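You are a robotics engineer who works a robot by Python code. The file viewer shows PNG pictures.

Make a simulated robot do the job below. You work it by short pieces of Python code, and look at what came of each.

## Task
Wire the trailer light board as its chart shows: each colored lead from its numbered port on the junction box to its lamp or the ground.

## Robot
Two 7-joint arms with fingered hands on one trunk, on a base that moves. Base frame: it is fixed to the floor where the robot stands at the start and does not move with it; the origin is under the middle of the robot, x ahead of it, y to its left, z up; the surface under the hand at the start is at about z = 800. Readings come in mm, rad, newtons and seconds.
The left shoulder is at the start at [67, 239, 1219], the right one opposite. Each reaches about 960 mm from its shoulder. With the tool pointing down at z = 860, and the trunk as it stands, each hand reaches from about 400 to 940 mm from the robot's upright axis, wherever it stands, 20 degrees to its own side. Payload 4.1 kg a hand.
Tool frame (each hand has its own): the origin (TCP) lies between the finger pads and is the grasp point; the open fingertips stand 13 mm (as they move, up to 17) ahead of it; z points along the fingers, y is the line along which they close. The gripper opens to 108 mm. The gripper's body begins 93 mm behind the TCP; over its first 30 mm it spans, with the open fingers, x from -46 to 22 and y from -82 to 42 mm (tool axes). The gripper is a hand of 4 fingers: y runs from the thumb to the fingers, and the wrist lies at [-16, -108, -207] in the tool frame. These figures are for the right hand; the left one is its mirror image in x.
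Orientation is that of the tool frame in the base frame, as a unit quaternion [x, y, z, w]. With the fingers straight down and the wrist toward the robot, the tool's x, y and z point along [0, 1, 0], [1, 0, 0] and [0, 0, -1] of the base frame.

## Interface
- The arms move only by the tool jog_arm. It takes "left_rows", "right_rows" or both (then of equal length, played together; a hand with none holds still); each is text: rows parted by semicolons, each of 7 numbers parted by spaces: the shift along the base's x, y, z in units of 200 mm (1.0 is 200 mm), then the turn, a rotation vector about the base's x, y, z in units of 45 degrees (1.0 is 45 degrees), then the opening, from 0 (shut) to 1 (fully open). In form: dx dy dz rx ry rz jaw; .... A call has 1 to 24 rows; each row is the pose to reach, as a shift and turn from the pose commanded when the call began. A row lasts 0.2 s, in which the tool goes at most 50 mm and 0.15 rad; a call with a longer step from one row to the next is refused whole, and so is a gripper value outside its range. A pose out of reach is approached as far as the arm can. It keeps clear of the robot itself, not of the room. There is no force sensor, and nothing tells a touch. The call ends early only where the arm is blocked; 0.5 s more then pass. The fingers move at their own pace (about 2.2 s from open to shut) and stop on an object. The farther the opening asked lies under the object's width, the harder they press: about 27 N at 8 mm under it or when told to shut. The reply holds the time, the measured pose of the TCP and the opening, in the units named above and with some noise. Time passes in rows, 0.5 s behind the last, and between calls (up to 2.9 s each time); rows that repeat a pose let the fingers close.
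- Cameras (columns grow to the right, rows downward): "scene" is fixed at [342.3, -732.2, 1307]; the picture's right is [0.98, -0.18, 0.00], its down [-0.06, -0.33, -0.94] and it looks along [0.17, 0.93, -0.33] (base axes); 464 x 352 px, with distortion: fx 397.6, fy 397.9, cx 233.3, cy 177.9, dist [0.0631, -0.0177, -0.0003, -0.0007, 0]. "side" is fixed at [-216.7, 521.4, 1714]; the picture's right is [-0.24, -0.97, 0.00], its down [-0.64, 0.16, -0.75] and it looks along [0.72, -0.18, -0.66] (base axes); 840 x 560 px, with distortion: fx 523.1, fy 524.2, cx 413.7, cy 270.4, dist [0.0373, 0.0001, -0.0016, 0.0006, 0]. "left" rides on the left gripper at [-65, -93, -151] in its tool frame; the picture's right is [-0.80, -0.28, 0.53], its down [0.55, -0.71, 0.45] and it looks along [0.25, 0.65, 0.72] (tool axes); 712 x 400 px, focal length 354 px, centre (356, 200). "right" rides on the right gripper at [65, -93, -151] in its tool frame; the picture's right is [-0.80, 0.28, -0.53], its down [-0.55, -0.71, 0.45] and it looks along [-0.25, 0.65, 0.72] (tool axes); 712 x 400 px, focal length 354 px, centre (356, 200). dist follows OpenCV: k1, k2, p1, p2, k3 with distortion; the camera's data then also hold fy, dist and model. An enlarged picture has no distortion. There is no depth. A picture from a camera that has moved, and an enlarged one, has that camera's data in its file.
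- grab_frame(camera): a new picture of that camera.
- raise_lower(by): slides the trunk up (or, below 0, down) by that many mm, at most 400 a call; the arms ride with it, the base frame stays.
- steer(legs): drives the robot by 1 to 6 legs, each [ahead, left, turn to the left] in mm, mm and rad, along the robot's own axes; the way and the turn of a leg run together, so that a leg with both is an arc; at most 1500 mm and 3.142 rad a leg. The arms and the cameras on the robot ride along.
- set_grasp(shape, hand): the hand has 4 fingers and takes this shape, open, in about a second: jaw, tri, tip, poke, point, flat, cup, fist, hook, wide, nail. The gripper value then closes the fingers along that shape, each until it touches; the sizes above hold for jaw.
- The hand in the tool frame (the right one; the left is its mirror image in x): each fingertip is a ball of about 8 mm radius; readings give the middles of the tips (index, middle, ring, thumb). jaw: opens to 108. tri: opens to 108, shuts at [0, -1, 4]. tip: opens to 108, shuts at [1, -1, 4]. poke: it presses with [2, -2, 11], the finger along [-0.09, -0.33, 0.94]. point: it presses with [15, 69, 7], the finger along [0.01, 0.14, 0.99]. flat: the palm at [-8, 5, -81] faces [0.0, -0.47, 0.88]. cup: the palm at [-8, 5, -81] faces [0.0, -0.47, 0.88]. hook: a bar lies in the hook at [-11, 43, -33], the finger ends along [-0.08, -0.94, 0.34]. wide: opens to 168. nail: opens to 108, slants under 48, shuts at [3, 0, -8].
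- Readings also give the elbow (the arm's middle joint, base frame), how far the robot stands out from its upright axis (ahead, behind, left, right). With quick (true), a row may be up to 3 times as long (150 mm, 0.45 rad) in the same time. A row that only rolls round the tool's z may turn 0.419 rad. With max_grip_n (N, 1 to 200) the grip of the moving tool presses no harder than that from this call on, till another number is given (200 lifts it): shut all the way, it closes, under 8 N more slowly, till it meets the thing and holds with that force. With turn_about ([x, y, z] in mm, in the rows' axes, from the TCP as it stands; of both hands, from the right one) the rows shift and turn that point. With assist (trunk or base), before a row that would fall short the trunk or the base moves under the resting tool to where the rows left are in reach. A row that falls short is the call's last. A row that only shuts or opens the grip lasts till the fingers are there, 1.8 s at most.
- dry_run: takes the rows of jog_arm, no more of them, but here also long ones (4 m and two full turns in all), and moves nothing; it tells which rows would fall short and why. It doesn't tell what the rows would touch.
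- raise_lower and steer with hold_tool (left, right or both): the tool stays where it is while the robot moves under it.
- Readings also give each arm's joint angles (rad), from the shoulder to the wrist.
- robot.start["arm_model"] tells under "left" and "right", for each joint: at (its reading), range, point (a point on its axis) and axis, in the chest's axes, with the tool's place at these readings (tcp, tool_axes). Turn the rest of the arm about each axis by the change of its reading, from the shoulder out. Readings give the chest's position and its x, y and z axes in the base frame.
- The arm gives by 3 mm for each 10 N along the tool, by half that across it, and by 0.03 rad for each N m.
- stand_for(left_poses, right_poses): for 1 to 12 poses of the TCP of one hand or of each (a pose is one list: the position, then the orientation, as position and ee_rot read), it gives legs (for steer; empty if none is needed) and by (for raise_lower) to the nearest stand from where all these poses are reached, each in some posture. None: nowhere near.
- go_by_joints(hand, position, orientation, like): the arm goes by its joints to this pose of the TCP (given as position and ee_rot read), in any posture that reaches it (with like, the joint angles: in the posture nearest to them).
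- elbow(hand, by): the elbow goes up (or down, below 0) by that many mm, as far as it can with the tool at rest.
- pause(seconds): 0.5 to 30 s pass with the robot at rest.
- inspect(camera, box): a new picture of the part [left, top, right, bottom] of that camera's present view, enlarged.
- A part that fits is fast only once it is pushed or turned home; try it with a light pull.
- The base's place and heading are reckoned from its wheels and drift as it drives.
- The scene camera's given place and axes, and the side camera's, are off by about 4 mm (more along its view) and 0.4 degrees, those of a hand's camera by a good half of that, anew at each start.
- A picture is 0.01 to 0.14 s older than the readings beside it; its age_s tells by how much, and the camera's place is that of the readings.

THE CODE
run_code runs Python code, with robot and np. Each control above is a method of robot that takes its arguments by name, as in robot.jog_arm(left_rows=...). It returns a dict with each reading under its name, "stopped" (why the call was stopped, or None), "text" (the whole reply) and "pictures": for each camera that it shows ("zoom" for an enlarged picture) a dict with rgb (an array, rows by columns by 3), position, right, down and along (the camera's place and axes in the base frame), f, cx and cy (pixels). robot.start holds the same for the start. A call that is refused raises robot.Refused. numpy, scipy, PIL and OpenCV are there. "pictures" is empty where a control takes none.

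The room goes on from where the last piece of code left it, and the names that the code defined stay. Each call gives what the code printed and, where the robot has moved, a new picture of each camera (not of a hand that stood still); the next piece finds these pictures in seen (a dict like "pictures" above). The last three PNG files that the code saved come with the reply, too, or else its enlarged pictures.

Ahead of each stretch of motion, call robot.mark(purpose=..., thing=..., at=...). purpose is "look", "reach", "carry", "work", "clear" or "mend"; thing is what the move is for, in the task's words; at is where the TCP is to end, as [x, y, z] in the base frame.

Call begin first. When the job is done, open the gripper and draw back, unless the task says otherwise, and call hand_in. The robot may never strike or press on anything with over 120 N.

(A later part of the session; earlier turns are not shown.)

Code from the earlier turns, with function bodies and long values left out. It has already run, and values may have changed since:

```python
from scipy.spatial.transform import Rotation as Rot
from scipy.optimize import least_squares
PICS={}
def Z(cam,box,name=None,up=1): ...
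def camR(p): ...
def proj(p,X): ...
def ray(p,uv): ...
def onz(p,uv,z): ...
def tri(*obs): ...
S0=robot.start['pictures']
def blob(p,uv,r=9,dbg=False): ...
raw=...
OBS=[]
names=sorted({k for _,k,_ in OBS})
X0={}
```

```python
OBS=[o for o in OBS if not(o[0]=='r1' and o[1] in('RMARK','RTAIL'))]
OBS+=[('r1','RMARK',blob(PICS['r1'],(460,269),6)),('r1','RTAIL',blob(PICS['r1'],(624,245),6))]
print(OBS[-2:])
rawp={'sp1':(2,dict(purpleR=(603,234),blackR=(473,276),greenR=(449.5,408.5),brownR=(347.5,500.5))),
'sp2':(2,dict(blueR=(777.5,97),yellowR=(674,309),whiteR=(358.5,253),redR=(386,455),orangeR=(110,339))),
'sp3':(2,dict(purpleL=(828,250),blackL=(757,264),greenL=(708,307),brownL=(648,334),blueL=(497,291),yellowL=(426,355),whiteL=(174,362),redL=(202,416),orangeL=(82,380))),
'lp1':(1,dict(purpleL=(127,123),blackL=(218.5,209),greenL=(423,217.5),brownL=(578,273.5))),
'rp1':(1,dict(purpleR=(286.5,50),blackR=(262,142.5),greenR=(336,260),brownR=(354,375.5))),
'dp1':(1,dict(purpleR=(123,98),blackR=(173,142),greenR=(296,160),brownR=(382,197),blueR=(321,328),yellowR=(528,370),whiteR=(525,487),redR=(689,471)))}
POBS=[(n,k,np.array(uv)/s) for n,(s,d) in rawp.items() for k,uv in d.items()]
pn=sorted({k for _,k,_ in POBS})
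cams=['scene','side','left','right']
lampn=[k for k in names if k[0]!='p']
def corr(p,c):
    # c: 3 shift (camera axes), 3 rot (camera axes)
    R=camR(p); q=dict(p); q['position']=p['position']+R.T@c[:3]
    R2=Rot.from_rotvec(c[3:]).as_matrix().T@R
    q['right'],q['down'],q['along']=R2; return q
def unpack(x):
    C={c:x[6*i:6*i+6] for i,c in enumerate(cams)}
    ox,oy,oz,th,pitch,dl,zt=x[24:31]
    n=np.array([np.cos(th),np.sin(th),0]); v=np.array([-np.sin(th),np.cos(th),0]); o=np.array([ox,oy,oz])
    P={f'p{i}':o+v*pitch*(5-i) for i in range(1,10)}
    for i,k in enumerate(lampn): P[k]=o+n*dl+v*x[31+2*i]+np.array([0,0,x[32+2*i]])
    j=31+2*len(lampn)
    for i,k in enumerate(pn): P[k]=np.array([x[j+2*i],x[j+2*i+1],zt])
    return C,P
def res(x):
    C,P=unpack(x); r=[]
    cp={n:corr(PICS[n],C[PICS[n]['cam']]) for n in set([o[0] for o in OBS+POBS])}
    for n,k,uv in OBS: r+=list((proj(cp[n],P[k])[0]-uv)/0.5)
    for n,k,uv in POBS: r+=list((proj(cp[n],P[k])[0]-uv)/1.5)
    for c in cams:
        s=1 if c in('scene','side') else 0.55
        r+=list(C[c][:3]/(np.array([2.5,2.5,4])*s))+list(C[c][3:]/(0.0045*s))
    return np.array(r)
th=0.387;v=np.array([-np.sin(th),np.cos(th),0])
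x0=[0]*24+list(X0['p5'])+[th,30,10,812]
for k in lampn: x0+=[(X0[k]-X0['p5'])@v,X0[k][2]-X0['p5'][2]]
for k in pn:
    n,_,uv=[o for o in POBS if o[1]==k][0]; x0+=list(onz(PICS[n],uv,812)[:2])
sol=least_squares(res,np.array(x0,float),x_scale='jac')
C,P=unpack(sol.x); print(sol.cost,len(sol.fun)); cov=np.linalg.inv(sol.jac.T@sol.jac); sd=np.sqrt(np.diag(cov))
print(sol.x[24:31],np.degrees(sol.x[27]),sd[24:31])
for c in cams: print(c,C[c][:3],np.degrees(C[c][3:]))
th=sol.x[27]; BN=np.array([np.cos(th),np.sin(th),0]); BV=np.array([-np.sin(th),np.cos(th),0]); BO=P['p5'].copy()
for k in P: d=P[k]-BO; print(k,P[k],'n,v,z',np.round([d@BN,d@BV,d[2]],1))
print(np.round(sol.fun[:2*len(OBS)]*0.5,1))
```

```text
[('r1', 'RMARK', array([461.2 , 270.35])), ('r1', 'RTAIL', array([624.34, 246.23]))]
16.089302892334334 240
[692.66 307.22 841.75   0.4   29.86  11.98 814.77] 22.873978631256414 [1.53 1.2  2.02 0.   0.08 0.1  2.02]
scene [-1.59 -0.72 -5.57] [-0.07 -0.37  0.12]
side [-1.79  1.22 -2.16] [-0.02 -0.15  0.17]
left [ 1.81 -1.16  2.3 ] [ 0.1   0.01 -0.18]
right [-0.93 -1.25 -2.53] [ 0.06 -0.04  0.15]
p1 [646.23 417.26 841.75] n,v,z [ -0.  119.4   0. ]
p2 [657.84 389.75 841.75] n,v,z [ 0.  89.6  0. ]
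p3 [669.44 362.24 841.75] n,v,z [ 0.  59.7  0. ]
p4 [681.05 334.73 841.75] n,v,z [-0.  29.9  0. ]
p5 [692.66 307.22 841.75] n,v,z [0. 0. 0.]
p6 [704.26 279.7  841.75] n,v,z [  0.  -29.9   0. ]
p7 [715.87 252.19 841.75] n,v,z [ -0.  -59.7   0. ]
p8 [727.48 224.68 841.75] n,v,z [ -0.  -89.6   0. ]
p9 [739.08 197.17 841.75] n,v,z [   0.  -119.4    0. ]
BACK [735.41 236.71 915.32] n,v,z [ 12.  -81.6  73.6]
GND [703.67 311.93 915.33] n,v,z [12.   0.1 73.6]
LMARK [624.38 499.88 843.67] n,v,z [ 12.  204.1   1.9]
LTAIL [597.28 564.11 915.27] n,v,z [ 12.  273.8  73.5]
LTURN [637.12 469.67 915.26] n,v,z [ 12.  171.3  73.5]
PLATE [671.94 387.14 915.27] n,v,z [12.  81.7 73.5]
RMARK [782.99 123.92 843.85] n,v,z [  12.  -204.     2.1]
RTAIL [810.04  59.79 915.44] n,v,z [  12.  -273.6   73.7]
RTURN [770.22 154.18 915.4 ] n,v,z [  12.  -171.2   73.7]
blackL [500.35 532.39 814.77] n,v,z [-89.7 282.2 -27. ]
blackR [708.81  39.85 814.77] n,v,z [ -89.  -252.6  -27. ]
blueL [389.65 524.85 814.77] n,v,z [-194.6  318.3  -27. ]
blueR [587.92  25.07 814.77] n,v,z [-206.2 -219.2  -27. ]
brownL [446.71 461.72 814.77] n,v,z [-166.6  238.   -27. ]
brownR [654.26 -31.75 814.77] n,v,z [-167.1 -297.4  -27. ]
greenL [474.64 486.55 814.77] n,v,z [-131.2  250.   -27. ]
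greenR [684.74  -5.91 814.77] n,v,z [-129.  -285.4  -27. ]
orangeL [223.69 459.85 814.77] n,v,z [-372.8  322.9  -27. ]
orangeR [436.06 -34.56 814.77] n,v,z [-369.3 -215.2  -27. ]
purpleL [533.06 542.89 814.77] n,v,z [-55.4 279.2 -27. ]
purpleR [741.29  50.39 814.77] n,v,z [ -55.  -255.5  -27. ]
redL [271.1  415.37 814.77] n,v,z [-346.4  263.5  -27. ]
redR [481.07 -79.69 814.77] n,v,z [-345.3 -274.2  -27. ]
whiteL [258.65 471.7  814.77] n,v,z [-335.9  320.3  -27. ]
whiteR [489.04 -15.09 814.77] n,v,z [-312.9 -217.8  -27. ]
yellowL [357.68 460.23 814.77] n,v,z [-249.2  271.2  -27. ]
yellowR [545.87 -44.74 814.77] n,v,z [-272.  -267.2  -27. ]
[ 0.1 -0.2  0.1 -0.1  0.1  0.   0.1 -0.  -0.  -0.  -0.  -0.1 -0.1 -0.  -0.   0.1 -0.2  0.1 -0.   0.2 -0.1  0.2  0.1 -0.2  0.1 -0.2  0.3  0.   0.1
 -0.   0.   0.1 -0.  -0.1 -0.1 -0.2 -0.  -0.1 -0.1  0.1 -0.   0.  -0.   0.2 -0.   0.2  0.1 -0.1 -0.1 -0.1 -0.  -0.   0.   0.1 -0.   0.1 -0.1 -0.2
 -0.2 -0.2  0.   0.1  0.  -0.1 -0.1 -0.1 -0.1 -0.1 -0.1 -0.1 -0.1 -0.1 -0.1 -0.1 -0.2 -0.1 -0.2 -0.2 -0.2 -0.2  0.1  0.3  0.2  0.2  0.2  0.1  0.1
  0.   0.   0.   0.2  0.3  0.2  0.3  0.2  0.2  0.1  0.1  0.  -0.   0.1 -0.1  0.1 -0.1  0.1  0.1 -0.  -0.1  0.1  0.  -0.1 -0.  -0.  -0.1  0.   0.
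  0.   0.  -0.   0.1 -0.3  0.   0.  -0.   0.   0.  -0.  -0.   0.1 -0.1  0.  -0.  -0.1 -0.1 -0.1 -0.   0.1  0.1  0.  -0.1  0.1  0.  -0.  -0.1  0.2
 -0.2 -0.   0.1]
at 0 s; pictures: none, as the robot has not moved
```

```python
def res2(x): return np.r_[res(x),(x[28]-30)/0.01]
sol=least_squares(res2,sol.x,x_scale='jac'); C,P=unpack(sol.x); print(sol.cost,sol.x[24:31])
th=sol.x[27]; BN=np.array([np.cos(th),np.sin(th),0]); BV=np.array([-np.sin(th),np.cos(th),0]); BO=P['p5'].copy(); ZT=sol.x[30]
EZ=np.array([0,0,1.])
def B(X): d=np.array(X)-BO; return np.array([d@BN,d@BV,d[2]])
def UB(n,v,z): return BO+BN*n+BV*v+EZ*z
def cp(n):
    p=PICS[n] if isinstance(n,str) else n
    return corr(p,C[p['cam']])
for k in P: print(k,P[k],B(P[k]))
for n,s,pts in [('rp1',1,[(302,243),(371,243),(370,277),(301,277)]),('lp1',1,[(430,171),(467,198),(416,265),(378,236)]),('sp1',2,[(385,394),(426,372),(514,422),(473,446)]),('sp2',2,[(328,433),(374,413),(445,477),(398,498)])]:
    q=[B(onz(cp(n),np.array(u)/s,ZT)) for u in pts]; print(n,np.array(q)[:,:2].tolist().__repr__()[:0],[round(float(np.linalg.norm(q[i]-q[(i+1)%4])),1) for i in range(4)])
# height from the scene camera: near vertical edge of red
p=cp('sp2'); t=onz(p,np.array((398,498))/2,ZT)
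for h in (12,13,14,15,16): print(h,proj(p,t-EZ*h)*2)
for h in (6,7,8):
  print('pin',h,B(onz(cp('rp1'),(393,260.5),ZT-h)),B(onz(cp('rp1'),(380,254),ZT-h)),B(onz(cp('rp1'),(380,267),ZT-h)),'boot',B(onz(cp('rp1'),(274,262),ZT-h)))
sc=dict(S0['scene']);sc['cam']='scene';sc=cp(sc)
for uv in [(243,341),(446,246),(111,208)]: print(B(onz(sc,uv,ZT-14)))
Z('scene',[232,285,266,311],'t1',2)
Z('right',[170,345,230,380],'t2')
```

```text
17.6474991828935 [694.15 307.52 839.02   0.4   30.    12.04 812.01]
p1 [647.52 418.08 839.02] [  0.   119.99   0.  ]
p2 [659.17 390.44 839.02] [ 0.   89.99  0.  ]
p3 [670.83 362.8  839.02] [ 0. 60.  0.]
p4 [682.49 335.16 839.02] [-0. 30.  0.]
p5 [694.15 307.52 839.02] [0. 0. 0.]
p6 [705.8  279.88 839.02] [  0. -30.   0.]
p7 [717.46 252.24 839.02] [ -0. -60.   0.]
p8 [729.12 224.6  839.02] [ -0.   -89.99   0.  ]
p9 [740.78 196.96 839.02] [  -0.   -119.99    0.  ]
BACK [737.08 236.69 912.93] [ 12.04 -81.94  73.92]
GND [705.22 312.24 912.94] [12.04  0.04 73.92]
LMARK [625.58 501.06 840.92] [ 12.04 204.97   1.9 ]
LTAIL [598.38 565.57 912.85] [ 12.04 274.99  73.84]
LTURN [638.39 470.69 912.85] [ 12.04 172.01  73.84]
PLATE [673.36 387.78 912.87] [12.04 82.03 73.85]
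RMARK [784.86 123.41 841.12] [  12.04 -204.89    2.11]
RTAIL [812.03  58.99 913.06] [  12.04 -274.8    74.04]
RTURN [772.04 153.8  913.01] [  12.04 -171.9    74.  ]
blackL [500.94 533.71 812.01] [-90.12 283.5  -27.01]
blackR [710.32  38.96 812.01] [ -89.47 -253.73  -27.01]
blueL [389.8  526.07 812.01] [-195.49  319.64  -27.01]
blueR [588.87  24.13 812.01] [-207.12 -220.2   -27.01]
brownL [447.04 462.71 812.01] [-167.38  239.02  -27.01]
brownR [655.51 -32.94 812.01] [-167.91 -298.69  -27.01]
greenL [475.11 487.66 812.01] [-131.82  251.1   -27.01]
greenR [686.13  -7.   812.01] [-129.61 -286.68  -27.01]
orangeL [223.08 460.99 812.01] [-374.4   324.47  -27.01]
orangeR [436.33 -35.63 812.01] [-370.9  -215.99  -27.01]
purpleL [533.79 544.27 812.01] [-55.75 280.46 -27.01]
purpleR [742.93  49.53 812.01] [ -55.3  -256.67  -27.01]
redL [270.7  416.29 812.01] [-347.9   264.78  -27.01]
redR [481.53 -81.06 812.01] [-346.91 -275.42  -27.01]
whiteL [258.2  472.85 812.01] [-337.43  321.75  -27.01]
whiteR [489.55 -16.2  812.01] [-314.32 -218.76  -27.01]
yellowL [357.67 461.24 812.01] [-250.29  272.4   -27.01]
yellowR [546.63 -45.97 812.01] [-273.29 -268.38  -27.01]
rp1  [24.6, 11.8, 24.4, 11.6]
lp1  [10.9, 22.5, 11.4, 22.6]
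sp1  [12.3, 21.9, 12.6, 22.2]
sp2  [10.7, 23.2, 10.8, 23.1]
12 [[397.55 552.56]]
13 [[397.51 557.08]]
14 [[397.47 561.6 ]]
15 [[397.44 566.12]]
16 [[397.4  570.63]]
pin 6 [-128.94 -308.67  -33.01] [-126.71 -303.52  -33.01] [-131.24 -304.17  -33.01] boot [-129.75 -266.09  -33.01]
pin 7 [-128.84 -308.9   -34.01] [-126.6  -303.74  -34.01] [-131.14 -304.4   -34.01] boot [-129.65 -266.26  -34.01]
pin 8 [-128.73 -309.13  -35.01] [-126.49 -303.96  -35.01] [-131.04 -304.62  -35.01] boot [-129.55 -266.42  -35.01]
[-406.74 -353.07  -41.01]
[ 221.25 -355.02  -41.01]
[-425.2   361.96  -41.01]
at 0 s; pictures: t1.png, t2.png
```

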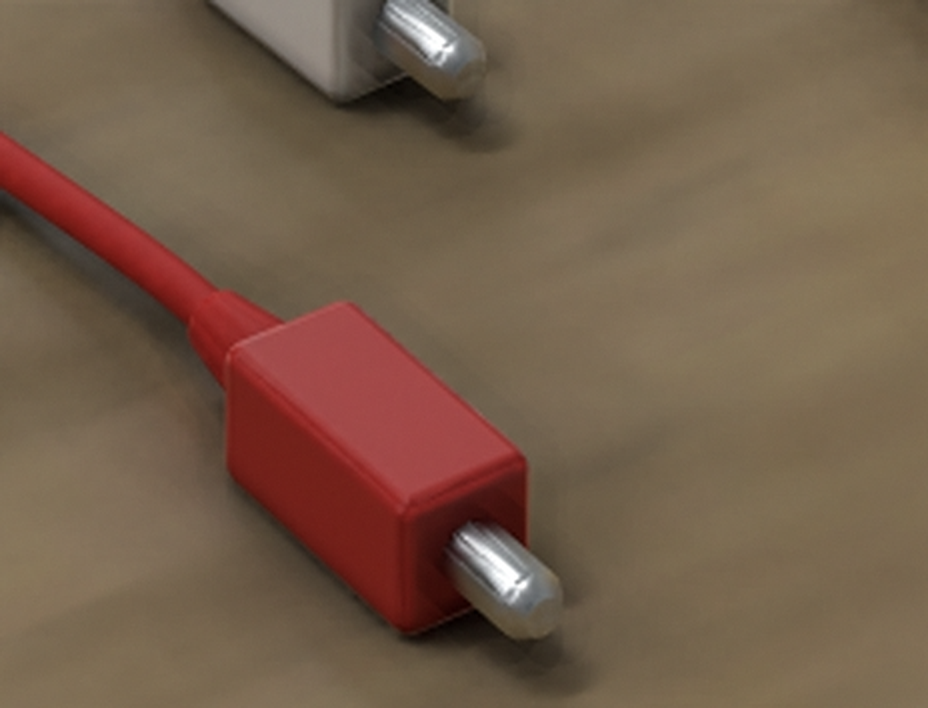

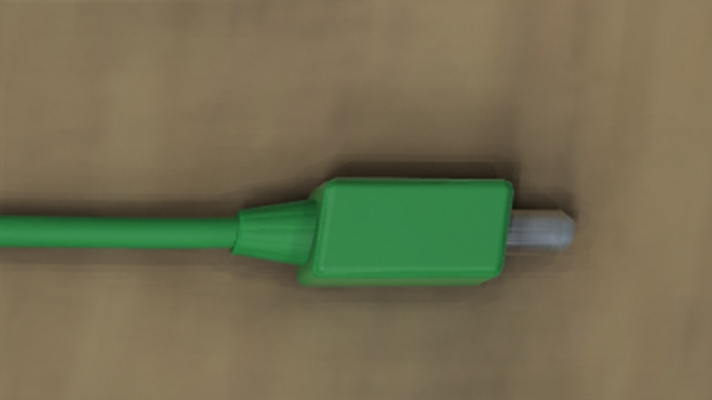

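```python
AM=robot.start['arm_model']
def rotm(a,t):
    K=np.array([[0,-a[2],a[1]],[a[2],0,-a[0]],[-a[1],a[0],0]]); return np.eye(3)+np.sin(t)*K+(1-np.cos(t))*K@K
ARM={}
for h in('left','right'):
    m=AM[h]; ax=np.array(m['axis']); ax/=np.linalg.norm(ax,axis=1)[:,None]
    u,s,vt=np.linalg.svd(np.array(m['tool_axes']).T)
    ARM[h]=dict(at=np.array(m['at']),rng=np.array(m['range']),pt=np.array(m['point']),ax=ax,tcp=np.array(m['tcp']),R=u@vt)
def fk(h,q,ch):
    a=ARM[h]; R=ch[1].copy(); t=ch[0].copy(); pts=[];axs=[]
    for i in range(7):
        pts.append(R@a['pt'][i]+t); axs.append(R@a['ax'][i])
        Ri=rotm(a['ax'][i],q[i]-a['at'][i]); t=t+R@(a['pt'][i]-Ri@a['pt'][i]); R=R@Ri
    return R@a['tcp']+t,R@a['R'],np.array(pts),np.array(axs)
def chest(x=0,y=0,hd=0,dz=0):
    R=Rot.from_rotvec([0,0,hd]).as_matrix()
    return (np.array([x,y,1218.3+dz])+R@np.array([4.1,2.5,0]),R@np.array(robot.start['chest axes']).T)
def ik(h,p,R,q0,ch,it=60,center=0.1):
    a=ARM[h]; q=np.array(q0,float); lo,hi=a['rng'].T; mid=(lo+hi)/2; half=(hi-lo)/2
    for k in range(it):
        x,Rx,pts,axs=fk(h,q,ch)
        e=np.r_[(p-x)/300,Rot.from_matrix(R@Rx.T).as_rotvec()]
        J=np.vstack([np.cross(axs,x-pts).T/300,axs.T])
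        Jp=J.T@np.linalg.inv(J@J.T+1e-4*np.eye(6))
        u=(q-mid)/half; g=-u**5/half*center*3
        dq=Jp@e+((np.eye(7)-np.linalg.pinv(J)@J)@g if k<it-6 else 0)
        dq*=min(1,0.4/ (np.abs(dq).max()+1e-9)); q=np.clip(q+dq,lo,hi)
    x,Rx,pts,axs=fk(h,q,ch)
    err=np.linalg.norm(p-x)+300*np.linalg.norm(Rot.from_matrix(R@Rx.T).as_rotvec())
    return q,err,float(np.minimum(q-lo,hi-q).min()),pts
def toolR(h,d,tau,roll=0):
    # d: horizontal pin direction; index side toward the pin, tool tilted by tau (deg) so the hand leans back; roll>0 lifts the thumb side
    s=1 if h=='right' else -1; t=np.radians(tau); d=np.array(d,float)/np.linalg.norm(d)
    up=EZ-d*(EZ@d); up/=np.linalg.norm(up)
    z=d*np.sin(t)-up*np.cos(t); x=s*(d*np.cos(t)+up*np.sin(t)); y=np.cross(z,x)
    return Rot.from_rotvec(d*s*np.radians(roll)).as_matrix()@np.c_[x,y,z]
print(toolR('right',[1,0,0],30,30))
cols=['purple','black','green','brown','blue','yellow','white','red','orange']
def survey(ch,tau=30,roll=25):
    out={}
    for h,e,sg in(('right','L',1),('left','R',-1)):
        q=ARM[h]['at']; rows=[]
        for k in [c+e for c in('purple','brown','blue','orange','red')]+['p1','p9','LTAIL','LMARK','GND','RMARK','RTAIL']:
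            if k[:-1] in cols: p=P[k]-EZ*3;R=toolR(h,BV*sg,tau)
            else: p=P[k]-BN*14;R=toolR(h,BN,tau,roll)
            q,err,mg,pts=ik(h,p,R,q,ch)
            rows.append((k,round(err),round(mg,2),q.round(2),B(pts[3]).round(0)))
        out[h]=rows
    return out
for nm,ch in [('here',chest()),('turned',chest(hd=th))]:
    o=survey(ch); print(nm)
    for h in o:
        for r in o[h]: print(h,*r)
```

```text
[[ 0.87  0.    0.5 ]
 [-0.25 -0.87  0.43]
 [ 0.43 -0.5  -0.75]]
here
right purpleL 299 0.0 [ 1.11 -0.4  -0.31  0.45 -2.86  0.66 -2.24] [-437. -174.  219.]
right brownL 0 0.01 [ 1.41 -0.39 -1.55  0.71 -2.25  0.57 -1.6 ] [-420. -146.  278.]
right blueL 209 0.0 [ 1.41 -0.4  -1.48  0.57 -2.32  0.62 -1.58] [-422. -141.  279.]
right orangeL 111 0.0 [ 1.32 -0.4  -1.57  1.25 -2.72  1.1  -1.06] [-431. -147.  250.]
right redL 0 0.04 [ 1.41 -0.36 -1.62  1.37 -2.67  1.04 -0.98] [-418. -158.  275.]
right p1 240 0.0 [ 1.53 -0.4  -0.34  0.03 -2.86  1.15 -0.65] [-404. -146.  340.]
right p9 0 0.35 [ 1.48 -0.05 -1.56  0.58 -1.96  1.09 -0.6 ] [-389. -267.  321.]
right LTAIL 723 0.0 [ 2.51 -0.4  -0.99  0.03 -1.66  1.14 -1.26] [-509.  -15.  560.]
right LMARK 336 0.0 [ 1.37 -0.38 -0.32  0.43 -2.86  1.4  -0.5 ] [-408. -167.  295.]
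right GND 49 0.0 [ 1.55 -0.4  -0.38  0.19 -2.86  1.24 -0.81] [-404. -143.  347.]
right RMARK 0 0.5 [ 1.43  0.1  -1.49  0.64 -1.99  1.05 -0.71] [-395. -326.  318.]
right RTAIL 0 0.7 [ 1.54  0.3  -1.58  0.8  -1.82  1.06 -0.75] [-403. -389.  377.]
left purpleR 0 0.8 [ 0.68  0.4  -0.88  1.48  0.17 -1.04  1.67] [-316.  162.  115.]
left brownR 0 0.67 [ 0.57  0.27 -0.94  1.65 -0.03 -1.25  1.75] [-364.  138.   75.]
left blueR 0 0.59 [ 0.37  0.35 -0.88  1.92 -0.1  -1.31  1.66] [-410.  206.   45.]
left orangeR 0 0.41 [ 0.03  0.13 -1.01  2.11 -0.49 -1.45  1.55] [-567.  191.   -3.]
left redR 0 0.47 [ 0.19  0.07 -1.02  1.95 -0.43 -1.46  1.63] [-519.  142.    6.]
left p1 0 0.29 [ 0.44 -0.01  0.29  1.69 -0.45 -1.72  1.94] [-428.   96.   44.]
left p9 0 0.25 [ 0.65 -0.15 -0.04  1.31 -0.52 -1.73  2.4 ] [-409.    5.   90.]
left LTAIL 0 0.27 [ 0.66  0.06  0.8   1.73 -0.52 -1.74  1.41] [-353.   95.   92.]
left LMARK 0 0.35 [ 0.54 -0.05  0.65  1.67 -0.53 -1.6   1.62] [-405.   74.   62.]
left GND 0 0.2 [ 0.68 -0.17  0.29  1.57 -0.67 -1.8   1.98] [-401.    2.   97.]
left RMARK 0 0.22 [ 0.82 -0.18 -0.09  1.   -0.46 -1.67  2.59] [-383.  -35.  135.]
left RTAIL 0 0.19 [ 1.05 -0.21 -0.11  0.82 -0.38 -1.73  2.68] [-361.  -79.  202.]
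turned
right purpleL 0 0.26 [ 1.36 -0.14 -1.51  0.45 -2.01  0.48 -1.81] [-342.  -83.  276.]
right brownL 0 0.36 [ 1.47  0.1  -1.7   1.24 -2.5   0.77 -0.96] [-301. -156.  326.]
right blueL 0 0.28 [ 1.51 -0.12 -1.71  1.03 -2.42  0.77 -0.98] [-331.  -78.  321.]
right orangeL 0 0.17 [ 1.57 -0.23 -1.74  1.45 -2.57  1.18 -0.56] [-353.  -37.  330.]
right redL 0 0.25 [ 1.58 -0.08 -1.79  1.62 -2.61  1.17 -0.5 ] [-324.  -83.  345.]
right p1 0 0.34 [ 1.49 -0.06 -1.6   0.5  -1.92  1.23 -0.3 ] [-322.  -98.  322.]
right p9 0 0.85 [ 1.45  0.57 -1.72  1.2  -1.97  1.12 -0.17] [-293. -330.  370.]
right LTAIL 159 0.02 [ 1.58 -0.3  -0.66  0.43 -2.84  1.44 -0.4 ] [-362.  -17.  359.]
right LMARK 156 0.0 [ 1.29 -0.3  -0.46  0.43 -2.86  1.45 -0.47] [-365.  -48.  271.]
right GND 0 0.69 [ 1.54  0.36 -1.56  1.02 -1.94  1.32 -0.23] [-284. -241.  384.]
right RMARK 0 0.86 [ 1.38  0.73 -1.67  1.23 -2.    1.07 -0.3 ] [-313. -393.  368.]
right RTAIL 0 0.9 [ 1.43  0.93 -1.62  1.34 -1.93  1.1  -0.43] [-343. -453.  412.]
left purpleR 885 0.0 [-1.15  2.57  0.95  2.    0.09 -1.01  3.  ] [-460.  460.  561.]
left brownR 931 0.0 [-1.15  2.57  1.01  2.32  0.19 -1.45  3.  ] [-460.  459.  562.]
left blueR 823 0.0 [-1.15  2.57  0.93  2.36  0.07 -1.42  3.  ] [-460.  461.  560.]
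left orangeR 1057 0.0 [-1.15  2.57  1.07  2.51  0.4  -2.01  3.  ] [-460.  458.  564.]
left redR 1088 0.0 [-1.15  2.57  1.21  2.51  0.62 -2.01  3.  ] [-460.  456.  568.]
left p1 492 0.0 [-1.15  2.57  1.05  1.86  1.01 -1.09  3.  ] [-460.  458.  563.]
left p9 633 0.0 [-1.15  2.57  1.23  1.93  1.16 -1.32  3.  ] [-460.  455.  568.]
left LTAIL 299 0.0 [-1.15  2.57  0.87  1.71  1.16 -0.78  3.  ] [-460.  462.  559.]
left LMARK 454 0.0 [-1.15  2.57  0.96  1.78  0.99 -0.94  3.  ] [-460.  460.  561.]
left GND 482 0.0 [-1.15  2.57  1.18  1.85  1.2  -1.19  3.  ] [-460.  456.  567.]
left RMARK 695 0.0 [-1.15  2.57  1.27  1.91  1.21 -1.36  3.  ] [-460.  455.  569.]
left RTAIL 689 0.0 [-1.15  2.57  1.35  1.89  1.32 -1.4   3.  ] [-461.  454.  571.]
at 0 s; pictures: none, as the robot has not moved
```

```python
def selfmotion(h,p,R,q0,ch,step=0.08,n=60):
    a=ARM[h]; lo,hi=a['rng'].T; out=[]
    q,err,mg,pts=ik(h,p,R,q0,ch,center=0.03)
    if err>1: return []
    for sg in(1,-1):
        qq=q.copy(); prev=None; L=[]
        for i in range(n):
            x,Rx,pts,axs=fk(h,qq,ch); J=np.vstack([np.cross(axs,x-pts).T/300,axs.T]); nv=np.linalg.svd(J)[2][-1]
            if prev is None: nv*=sg
            elif nv@prev<0: nv=-nv
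            prev=nv
            qq,err,mg,pts=ik(h,p,R,qq+nv*step,ch,it=3)
            if err>1 or mg<=0: break
            L.append((qq.copy(),mg,pts[3],pts[5]))
        out=L[::-1] if sg==1 else out+L
    return out
def tgt(h,k,tau,roll):
    sg=1 if h=='right' else -1
    if k[:-1] in cols: return P[k]-EZ*3,toolR(h,BV*sg,tau)
    return P[k]-BN*14,toolR(h,BN,tau,roll)
for dz in(0,100):
  for roll in(0,25):
    ch=chest(dz=dz); print('dz',dz,'roll',roll); q=np.array([0.5,0.3,0,1.6,-0.3,-1.4,1.7])
    for k in ['purpleR','brownR','orangeR','redR','p1','p9','LTAIL','RTAIL','RMARK']:
        if roll and k[:-1] in cols: continue
        L=selfmotion('left',*tgt('left',k,30,roll),q,ch)
        if not L: print(k,'none'); continue
        b=max(L,key=lambda l:l[1]); hi=max(L,key=lambda l:l[2][2])
        print(k,'elbow z %.0f..%.0f'%(min(l[2][2] for l in L),hi[2][2]),'best',round(b[1],2),b[0],B(b[2]).round(0),'| hi',hi[0])
```

```text
dz 0 roll 0
purpleR elbow z 896..1205 best 0.96 [ 0.86  0.56 -1.23  1.51  0.25 -0.95  2.  ] [-263.  183.  181.] | hi [ 1.46  0.59 -2.18  1.5   0.22 -0.66  2.95]
brownR elbow z 871..1199 best 0.81 [ 0.85  0.47 -1.33  1.7   0.12 -1.2   2.17] [-277.  157.  161.] | hi [ 1.48  0.48 -2.15  1.73  0.26 -0.96  3.  ]
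orangeR elbow z 835..1092 best 0.41 [-0.02  0.08 -0.97  2.1  -0.52 -1.41  1.47] [-592.  181.   -4.] | hi [ 1.19  0.46 -2.07  2.23  0.05 -1.64  2.98]
redR elbow z 840..1112 best 0.52 [ 0.25  0.13 -1.08  1.96 -0.39 -1.49  1.72] [-491.  150.   12.] | hi [ 1.27  0.38 -2.01  2.08  0.17 -1.52  2.97]
p1 elbow z 882..944 best 0.35 [ 0.45 -0.04  0.16  1.5  -0.87 -1.66  1.94] [-432.   81.   46.] | hi [ 0.7  -0.4   0.83  1.47 -1.31 -1.23  1.72]
p9 elbow z 959..985 best 0.2 [ 0.77 -0.17 -0.12  0.95 -0.77 -1.81  2.42] [-389.  -23.  121.] | hi [ 0.85 -0.4   0.46  0.9  -1.31 -1.55  2.3 ]
LTAIL elbow z 893..1255 best 0.43 [ 0.54  0.03  0.56  1.67 -0.85 -1.56  1.49] [-391.   98.   64.] | hi [ 1.75  0.02  2.55  1.65 -2.14 -0.14  1.36]
RTAIL none
RMARK elbow z 1042..1079 best 0.24 [ 1.06 -0.15 -0.47  0.5  -0.28 -1.76  2.73] [-350.  -70.  204.] | hi [ 1.25 -0.4   1.29  0.36 -1.94 -1.43  2.62]
dz 0 roll 25
p1 elbow z 878..1009 best 0.32 [ 0.48 -0.08  0.39  1.68 -0.54 -1.67  1.85] [-430.   68.   51.] | hi [ 0.45  0.9  -0.66  1.88  0.49 -1.7   2.98]
p9 elbow z 925..968 best 0.26 [ 0.64 -0.13 -0.06  1.31 -0.49 -1.74  2.42] [-406.   11.   89.] | hi [ 0.74  0.35 -0.73  1.48  0.26 -1.86  2.99]
LTAIL elbow z 903..1329 best 0.45 [ 1.58  0.05  2.09  1.64 -1.22 -0.91  0.71] [-259.  -37.  368.] | hi [ 1.84  0.34  2.55  1.61 -1.48 -0.48  0.56]
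RTAIL elbow z 1039..1065 best 0.24 [ 1.04 -0.16 -0.23  0.85 -0.25 -1.76  2.73] [-351.  -68.  200.] | hi [ 1.14 -0.4   0.47  0.74 -0.9  -1.56  2.52]
RMARK elbow z 972..1001 best 0.29 [ 0.82 -0.1  -0.25  1.04 -0.3  -1.72  2.67] [-367.  -14.  133.] | hi [ 0.91 -0.4   0.43  0.94 -0.91 -1.48  2.41]
dz 100 roll 0
purpleR elbow z 990..1210 best 0.85 [ 0.8   0.45 -1.32  1.22  0.11 -0.73  2.11] [-289.  158.  245.] | hi [ 1.24  0.47 -2.13  1.22  0.09 -0.58  2.97]
brownR elbow z 964..1200 best 0.78 [ 0.73  0.37 -1.35  1.42 -0.03 -1.    2.21] [-317.  146.  214.] | hi [ 1.24  0.39 -2.1   1.46  0.13 -0.9   2.96]
orangeR elbow z 935..1129 best 0.65 [ 0.07  0.26 -1.12  1.86 -0.52 -1.22  1.84] [-537.  229.  104.] | hi [ 1.03  0.4  -2.13  1.96 -0.08 -1.49  3.  ]
redR elbow z 936..1145 best 0.68 [ 0.42  0.29 -1.37  1.74 -0.34 -1.32  2.17] [-417.  176.  141.] | hi [ 1.11  0.31 -2.09  1.82  0.04 -1.39  3.  ]
p1 elbow z 971..1083 best 0.46 [ 0.36  0.05  0.    1.3  -0.73 -1.55  2.22] [-443.  124.  132.] | hi [ 0.58  0.73 -1.03  1.52  0.27 -1.8   2.99]
p9 elbow z 1057..1091 best 0.3 [ 0.77 -0.08 -0.4   0.7  -0.47 -1.67  2.7 ] [-375.   -3.  218.] | hi [ 0.9  -0.4   0.83  0.59 -1.61 -1.32  2.54]
LTAIL elbow z 971..1267 best 0.51 [ 0.34  0.13  0.34  1.53 -0.69 -1.49  1.81] [-434.  163.  132.] | hi [ 1.53 -0.03  2.56  1.51 -2.28 -0.08  1.66]
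RTAIL none
RMARK none
dz 100 roll 25
p1 elbow z 964..1261 best 0.48 [ 0.29  0.11  0.09  1.53 -0.3  -1.53  2.19] [-453.  158.  125.] | hi [ 1.53 -0.12  2.52  1.39 -1.39 -0.38  1.06]
p9 elbow z 1011..1046 best 0.36 [ 0.58 -0.03 -0.26  1.14 -0.32 -1.56  2.64] [-402.   51.  172.] | hi [ 0.69 -0.38  0.47  1.04 -0.93 -1.29  2.32]
LTAIL elbow z 977..1332 best 0.46 [ 0.14  0.84 -0.2   1.77  0.39 -1.55  2.55] [-419.  404.  226.] | hi [ 1.61  0.27  2.52  1.5  -1.23 -0.52  0.5 ]
RTAIL elbow z 1124..1159 best 0.19 [ 1.01 -0.21 -0.2   0.6  -0.32 -1.5   2.81] [-366.  -72.  288.] | hi [ 1.13 -0.4   0.71  0.48 -1.13 -1.3   2.67]
RMARK elbow z 1064..1100 best 0.25 [ 0.79 -0.15 -0.2   0.76 -0.38 -1.44  2.75] [-382.  -23.  227.] | hi [ 0.92 -0.39  0.65  0.65 -1.1  -1.2   2.56]
at 0 s; pictures: none, as the robot has not moved
```

```python
robot.mark(purpose="reach",thing="purple lead's plug",at=[743,50,809])
r=robot.set_grasp(shape='tip',hand='left')
print(r['text'])
```

```text
clock: 0.9
left_position: [418.7, 528.7, 1274.5]
left_ee_rot: [0.707, 0.707, -0.001, 0.0]
left_width: 102.4
left_shape: tip
left_fingertips: [[-0.4, 61.0, 2.9], [10.3, -4.2, -45.4], [26.5, -8.1, -57.7], [6.6, -61.2, 2.4]]
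left_joint angles: [-0.124, 1.567, 0.956, 2.114, 1.688, -1.723, 0.525]
left_elbow: [73.8, 621.4, 1242.3]
right_position: [675.6, 15.6, 1271.3]
right_ee_rot: [0.707, 0.707, -0.001, -0.001]
right_width: 107.5
right_shape: jaw
right_fingertips: [[9.3, 60.9, 3.3], [-10.3, 61.7, 4.4], [-27.8, 62.2, -0.3], [-7.8, -61.4, 1.3]]
right_joint angles: [1.778, 0.616, -0.935, 1.283, -1.972, 1.693, -2.183]
right_elbow: [450.2, -292.7, 1359.2]
trunk travel left (down, up): [-725.0, 215.0]
robot x, y, heading: [0.4, 0.2, 0.001]
stands out: [756.0, 289.0, 695.0, 372.0]
chest position: [4.4, 2.7, 1218.3]
chest axes: [[1.0, 0.0, -0.0034], [0.0, 1.0, -0.002], [0.0034, 0.002, 1.0]]
at 1 s; pictures: scene, left, side
```

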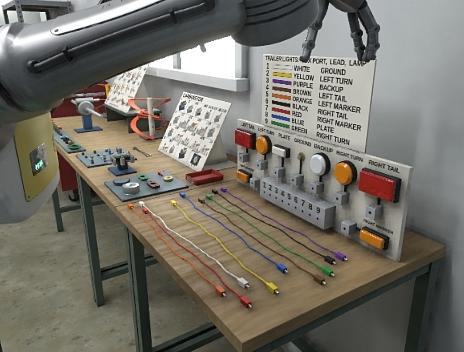

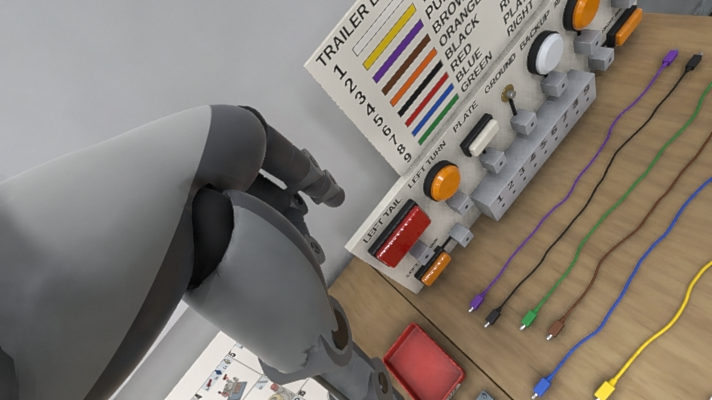

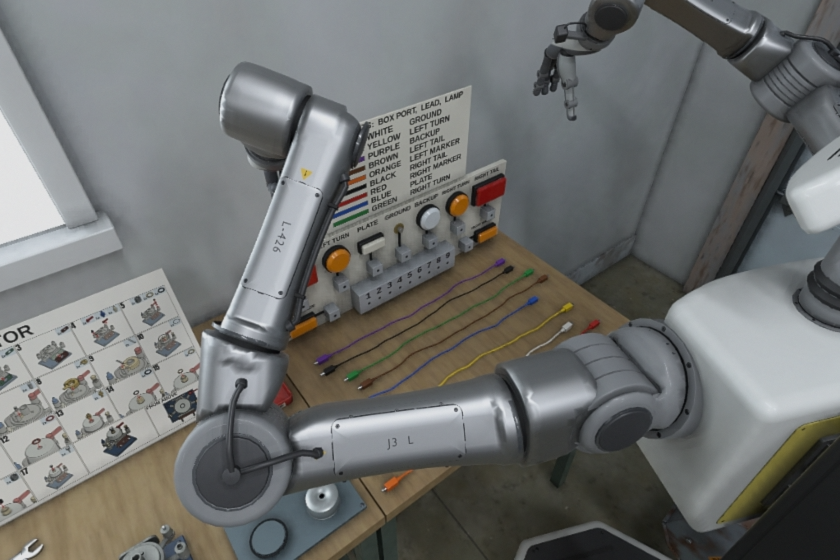

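```python
from scipy.spatial.transform import Slerp
from scipy.interpolate import CubicSpline, PchipInterpolator
LAST=r; CMD={}; JAW={'left':1.0,'right':1.0}
def meas(h,r=None):
    r=r or LAST; return np.array(r[h+'_position'],float),Rot.from_quat(r[h+'_ee_rot']).as_matrix()
def sync(h): CMD[h]=meas(h)
for h in('left','right'): sync(h)
def plan(h,wps,jaw=None,vmax=42,wmax=0.125,nmin=2,jwin=(0,1),ease=True,start=None):
    """wps: list of (p,R). smooth path through them -> list of (p,R,jaw)"""
    p0,R0=start or CMD[h]; ps=[p0]+[np.array(w[0],float) for w in wps]; Rs=[R0]+[w[1] for w in wps]
    rv=[np.zeros(3)]+[Rot.from_matrix(R@R0.T).as_rotvec() for R in Rs[1:]]
    s=[0]
    for i in range(1,len(ps)): s.append(s[-1]+max(np.linalg.norm(ps[i]-ps[i-1])/vmax,Rot.from_matrix(Rs[i]@Rs[i-1].T).magnitude()/wmax,1e-3))
    Y=np.c_[[B(p) for p in ps],rv]; f=PchipInterpolator(s,Y)
    u=np.linspace(0,s[-1],400); D=f(u)
    c=np.r_[0,np.cumsum(np.maximum(np.linalg.norm(np.diff(D[:,:3],axis=0),axis=1)/vmax,np.linalg.norm(np.diff(D[:,3:],axis=0),axis=1)/wmax)+1e-9)]
    T=c[-1]; n=max(nmin,int(np.ceil(T+(2 if ease and T>1.5 else 0))))
    w=np.ones(n)
    if ease and n>=5: w[0]=0.45;w[1]=0.85;w[-2]=0.7;w[-1]=0.3
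    elif ease and n>=2: w[-1]=0.6
    cs=np.cumsum(w)/w.sum()*T; j0=JAW[h]; j1=j0 if jaw is None else jaw; out=[]
    for i,cc in enumerate(cs):
        d=f(np.interp(cc,c,u)); a=np.clip(((i+1)/n-jwin[0])/(jwin[1]-jwin[0]),0,1)
        out.append((UB(*d[:3]),Rot.from_rotvec(d[3:]).as_matrix()@R0,j0+(j1-j0)*a))
    return out
def rows(h,path):
    p0,R0=CMD[h]
    return '; '.join(' '.join('%.5f'%x for x in np.r_[(p-p0)/200,Rot.from_matrix(R@R0.T).as_rotvec()/(np.pi/4),j]) for p,R,j in path)
LOG=[]
def status(h):
    p,R=meas(h); pc,Rc=CMD[h]
    print(h,'B',B(p),'err',(B(p)-B(pc)),'rot err',np.degrees(Rot.from_matrix(R@Rc.T).as_rotvec()),'w',LAST[h+'_width'],'q',np.round(LAST[h+'_joint angles'],2),'elbow',B(LAST[h+'_elbow']).round(0),'chest z',LAST['chest position'][2])
    t=LAST[h+'_fingertips']; print('  tips',t[0],t[3],'clock',LAST['clock'])
def go(h,path,**kw):
    global LAST
    for i in range(0,len(path),24):
        seg=path[i:i+24]
        r=robot.jog_arm(**{h+'_rows':rows(h,seg)},**kw); LAST=r; LOG.append(r['text'])
        CMD[h]=(seg[-1][0],seg[-1][1]); JAW[h]=seg[-1][2]
        if r['stopped']:
            print('STOPPED',r['stopped']); print(r['text']); status(h); sync(h); return False
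    status(h); return True
def dry(h,path):
    if len(path)>24: path=[path[int(round(i))] for i in np.linspace(0,len(path)-1,24)]
    r=robot.dry_run(**{h+'_rows':rows(h,path)}); print(r['text']); return r
TAU=35
Rp=toolR('left',-BV,TAU); pg=P['purpleR'].copy(); pg[2]=809.5
path=plan('left',[(UB(-170,20,170),Slerp([0,1],Rot.from_matrix([CMD['left'][1],Rp]))(0.65).as_matrix()),(pg+EZ*45+BV*10-BN*5,Rp)],jaw=0.3)
print(len(path)); d=dry('left',path); print({k:v for k,v in d.items() if k not in('text','pictures')})
```

```text
20
left hand would fall short: row 13, 14, 15, 16, 17, 18, 19, 20 (row 13: joint 1, 2 at its end (1 is at the shoulder); short by 25.0 mm and 0.017 rad; another posture of the arm reaches the last pose; with assist the robot looks for a place from which the rows are in reach)
left fingertips at the last pose, as now bent (base frame): [[789.0, 79.0, 853.0], [715.0, 87.0, 887.0], [704.0, 104.0, 887.0], [675.0, 37.0, 850.0]]
{'stopped': None, 'left hand would fall short': 'row 13, 14, 15, 16, 17, 18, 19, 20 (row 13: joint 1, 2 at its end (1 is at the shoulder); short by 25.0 mm and 0.017 rad; another posture of the arm reaches the last pose; with assist the robot looks for a place from which the rows are in reach)', 'left fingertips at the last pose, as now bent (base frame)': [[789.0, 79.0, 853.0], [715.0, 87.0, 887.0], [704.0, 104.0, 887.0], [675.0, 37.0, 850.0]]}
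at 1 s; pictures: scene, side
```

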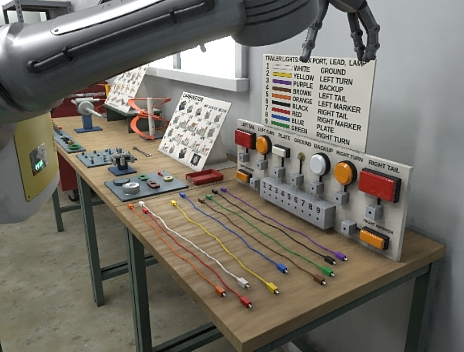

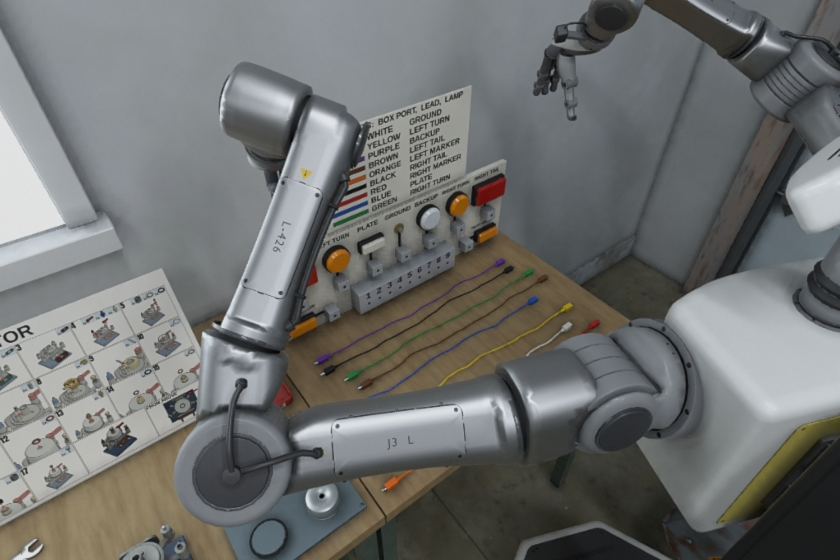

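```python
def chnow(): 
    u,s,vt=np.linalg.svd(np.array(LAST['chest axes']).T); return (np.array(LAST['chest position']),u@vt)
# board depth and chart extent
for nm,uv in [('chart TL',(264.5,55)),('chart TR',(376,57)),('board TL',(238.5,119)),('board TR',(409,167)),('board BR',(395,259))]:
    o,d=ray(sc,uv); t=(40-B(o)[0])/(d@BN); print(nm,B(o+t*d))
q0=np.array(LAST['left_joint angles']); ch=chest(dz=80)
for end in [UB(-130,-180,120),UB(-80,-235,40)]:
  q1,err,mg,pts=ik('left',end,Rp,[0.8,0.45,-1.3,1.3,0.1,-0.75,2.1],ch,center=0.02); print(q1,err,mg)
  for a in np.linspace(0,1,9):
    x,R,pts,_=fk('left',q0+(q1-q0)*a,ch); print(round(a,2),'tcp',B(x).round(0),'wrist',B(pts[5]).round(0),'elbow',B(pts[3]).round(0))
x,R,pts,_=fk('right',np.array(LAST['right_joint angles']),ch); print('right',B(x),B(pts[5]),B(pts[3]))
```

```text
chart TL [ 40.   187.06 416.88]
chart TR [  40.   -219.86  424.2 ]
board TL [ 40.   329.51 198.54]
board TR [  40.   -338.32  199.6 ]
board BR [  40.   -337.17  -29.4 ]
[ 0.72  0.8  -1.14  2.01  0.18 -1.12  2.08] 2.556072981054349e-13 0.5066517415166207
0.0 tcp [-173.  311.  518.] wrist [-267.  368.  725.] elbow [-449.  531.  483.]
0.12 tcp [-123.  307.  456.] wrist [-219.  369.  661.] elbow [-433.  524.  441.]
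0.25 tcp [-80. 285. 390.] wrist [-178.  349.  593.] elbow [-414.  510.  401.]
0.38 tcp [-46. 242. 324.] wrist [-146.  308.  525.] elbow [-391.  487.  364.]
0.5 tcp [-24. 180. 264.] wrist [-128.  249.  462.] elbow [-367.  458.  332.]
0.62 tcp [-18. 100. 212.] wrist [-127.  175.  405.] elbow [-343.  422.  306.]
0.75 tcp [-32.   8. 172.] wrist [-146.   96.  357.] elbow [-320.  380.  286.]
0.88 tcp [-68. -89. 142.] wrist [-183.   18.  316.] elbow [-298.  335.  274.]
1.0 tcp [-130. -180.  120.] wrist [-238.  -48.  280.] elbow [-280.  288.  268.]
[ 0.74  0.6  -1.17  1.6   0.13 -0.91  2.05] 2.960664268102223e-13 0.9140166514685202
0.0 tcp [-173.  311.  518.] wrist [-267.  368.  725.] elbow [-449.  531.  483.]
0.12 tcp [-110.  317.  452.] wrist [-208.  388.  653.] elbow [-433.  524.  432.]
0.25 tcp [-54. 302. 375.] wrist [-154.  380.  571.] elbow [-413.  505.  382.]
0.38 tcp [ -9. 261. 292.] wrist [-111.  342.  487.] elbow [-389.  476.  338.]
0.5 tcp [ 22. 194. 214.] wrist [-82. 275. 408.] elbow [-364.  437.  300.]
0.62 tcp [ 34. 103. 148.] wrist [-74. 186. 339.] elbow [-339.  390.  269.]
0.75 tcp [23. -5. 98.] wrist [-89.  86. 282.] elbow [-317.  337.  248.]
0.88 tcp [ -14. -122.   63.] wrist [-128.  -15.  237.] elbow [-299.  279.  236.]
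1.0 tcp [ -80. -235.   40.] wrist [-188. -103.  200.] elbow [-286.  220.  233.]
right [-137.02 -262.27  515.19] [-243.18 -235.46  722.13] [-457.66 -459.88  603.3 ]
at 1 s; pictures: none, as the robot has not moved
```

```python
for end in [UB(-250,-130,150),UB(-290,-90,170)]:
  q1,err,mg,pts=ik('left',end,Rp,[0.5,0.6,-1.1,1.9,0.1,-1.1,2.0],ch,center=0.0); print(q1,err,mg)
  for a in np.linspace(0,1,9):
    x,R,pts,_=fk('left',q0+(q1-q0)*a,ch); print(round(a,2),'tcp',B(x).round(0),'index',B(x+R@[0,70,4]).round(0),'wrist',B(pts[5]).round(0),'elbow',B(pts[3]).round(0))
```

```text
[ 0.48  0.79 -1.05  2.4   0.02 -1.44  2.02] 7.354539187887607e-13 0.11291165368062206
0.0 tcp [-173.  311.  518.] index [-108.  284.  514.] wrist [-267.  368.  725.] elbow [-449.  531.  483.]
0.12 tcp [-136.  310.  445.] index [-68. 297. 438.] wrist [-228.  358.  655.] elbow [-438.  526.  440.]
0.25 tcp [-109.  291.  372.] index [-40. 288. 363.] wrist [-200.  331.  584.] elbow [-424.  515.  398.]
0.38 tcp [-93. 251. 303.] index [-24. 257. 293.] wrist [-186.  288.  515.] elbow [-409.  497.  358.]
0.5 tcp [-90. 193. 243.] index [-21. 203. 233.] wrist [-187.  233.  452.] elbow [-394.  472.  320.]
0.62 tcp [-102.  120.  196.] index [-33. 130. 188.] wrist [-206.  169.  400.] elbow [-378.  441.  287.]
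0.75 tcp [-131.   36.  164.] index [-62.  45. 158.] wrist [-242.  105.  359.] elbow [-364.  406.  258.]
0.88 tcp [-180.  -50.  149.] index [-110.  -46.  145.] wrist [-294.   47.  329.] elbow [-350.  367.  234.]
1.0 tcp [-250. -130.  150.] index [-180. -132.  147.] wrist [-358.    2.  310.] elbow [-339.  326.  216.]
[ 0.36  0.82 -1.02  2.51 -0.03 -1.53  1.98] 45.365414174417914 0.0
0.0 tcp [-173.  311.  518.] index [-108.  284.  514.] wrist [-267.  368.  725.] elbow [-449.  531.  483.]
0.12 tcp [-140.  312.  442.] index [-72. 299. 435.] wrist [-231.  355.  654.] elbow [-439.  527.  442.]
0.25 tcp [-119.  296.  367.] index [-49. 294. 357.] wrist [-208.  326.  582.] elbow [-429.  518.  401.]
0.38 tcp [-109.  262.  297.] index [-39. 267. 287.] wrist [-199.  285.  512.] elbow [-418.  502.  361.]
0.5 tcp [-111.  210.  237.] index [-42. 219. 227.] wrist [-206.  234.  449.] elbow [-406.  481.  323.]
0.62 tcp [-127.  144.  190.] index [-58. 154. 182.] wrist [-231.  177.  397.] elbow [-395.  456.  288.]
0.75 tcp [-159.   68.  159.] index [-89.  77. 153.] wrist [-271.  121.  357.] elbow [-385.  425.  257.]
0.88 tcp [-207.  -11.  145.] index [-137.   -5.  142.] wrist [-324.   72.  331.] elbow [-376.  392.  230.]
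1.0 tcp [-272.  -84.  150.] index [-202.  -83.  147.] wrist [-386.   37.  316.] elbow [-368.  356.  208.]
at 1 s; pictures: none, as the robot has not moved
```

```python
robot.mark(purpose="reach",thing="purple lead's plug",at=[743,50,809])
LAST=robot.raise_lower(by=80)
end=UB(-250,-130,150)
LAST=robot.go_by_joints(hand='left',position=[float(x) for x in end],orientation=[float(x) for x in Rot.from_matrix(Rp).as_quat()],like=[0.48,0.79,-1.05,2.4,0.02,-1.44,2.02])
print(LAST['text']); CMD['left']=(end,Rp); sync('right'); status('left')
```

```text
clock: 6.8
left_position: [514.3, 90.6, 989.6]
left_ee_rot: [0.526, 0.795, -0.166, 0.251]
left_width: 101.7
left_shape: tip
left_fingertips: [[-0.4, 61.0, 2.9], [10.1, -4.1, -51.0], [26.9, -7.6, -59.7], [6.6, -61.2, 2.4]]
left_joint angles: [0.435, 0.747, -1.007, 2.412, 0.007, -1.463, 1.965]
left_elbow: [245.1, 465.8, 1042.0]
right_position: [673.8, 15.6, 1351.3]
right_ee_rot: [0.707, 0.707, -0.001, -0.001]
right_width: 107.5
right_shape: jaw
right_fingertips: [[9.3, 60.9, 3.3], [-10.3, 61.7, 4.4], [-27.8, 62.2, -0.3], [-7.8, -61.4, 1.3]]
right_joint angles: [1.784, 0.616, -0.944, 1.285, -1.967, 1.691, -2.178]
right_elbow: [452.7, -293.1, 1443.2]
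trunk travel left (down, up): [-805.0, 135.0]
robot x, y, heading: [0.4, 0.2, 0.001]
stands out: [756.0, 289.0, 545.0, 373.0]
chest position: [6.1, 1.4, 1298.7]
chest axes: [[1.0, 0.0, -0.004], [0.0, 1.0, -0.0009], [0.004, 0.0009, 1.0]]
left B [-250.01 -129.98  150.58] err [-0.01  0.02  0.58] rot err [-0.03 -0.02  0.15] w 101.7 q [ 0.44  0.75 -1.01  2.41  0.01 -1.46  1.96] elbow [-352.  320.  203.] chest z 1298.7
  tips [-0.4, 61.0, 2.9] [6.6, -61.2, 2.4] clock 6.8
at 7 s; pictures: scene, right, left, side
```

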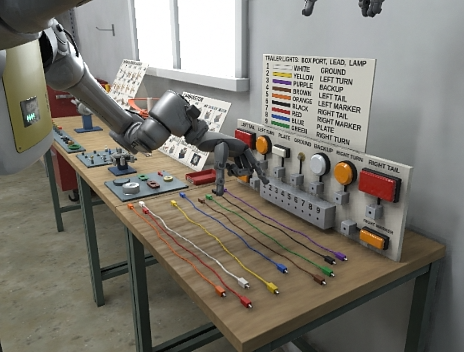

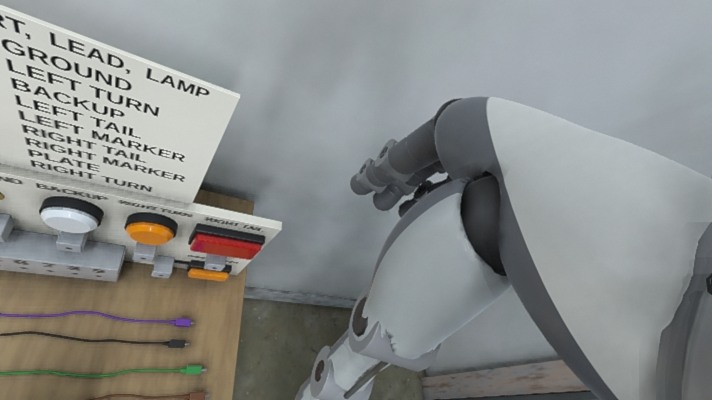

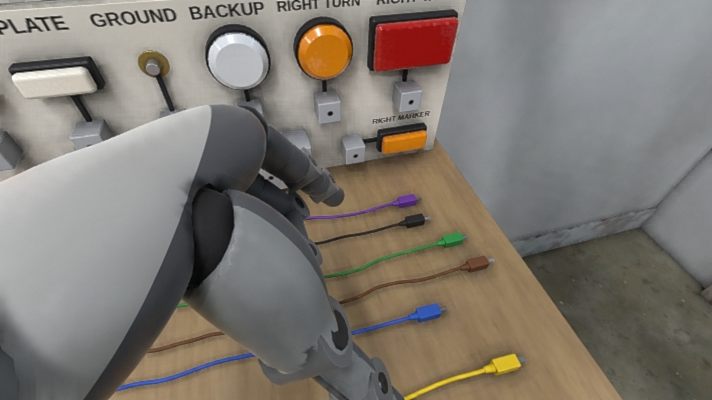

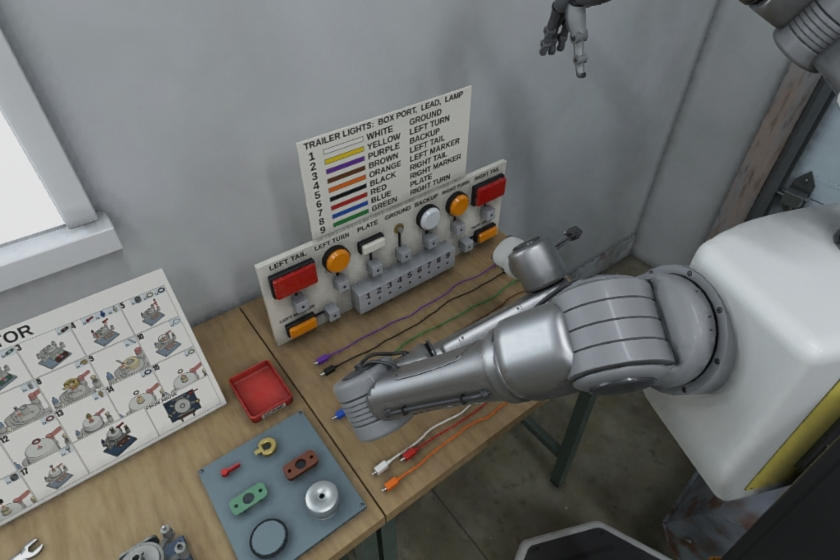

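```python
Z('left',[290,85,450,175],'l4')
Z('left',[370,185,530,275],'l5')
Z('scene',[165,105,285,200],'h1',2)
```

```text
at 10 s; pictures: l4.png, l5.png, h1.png
```

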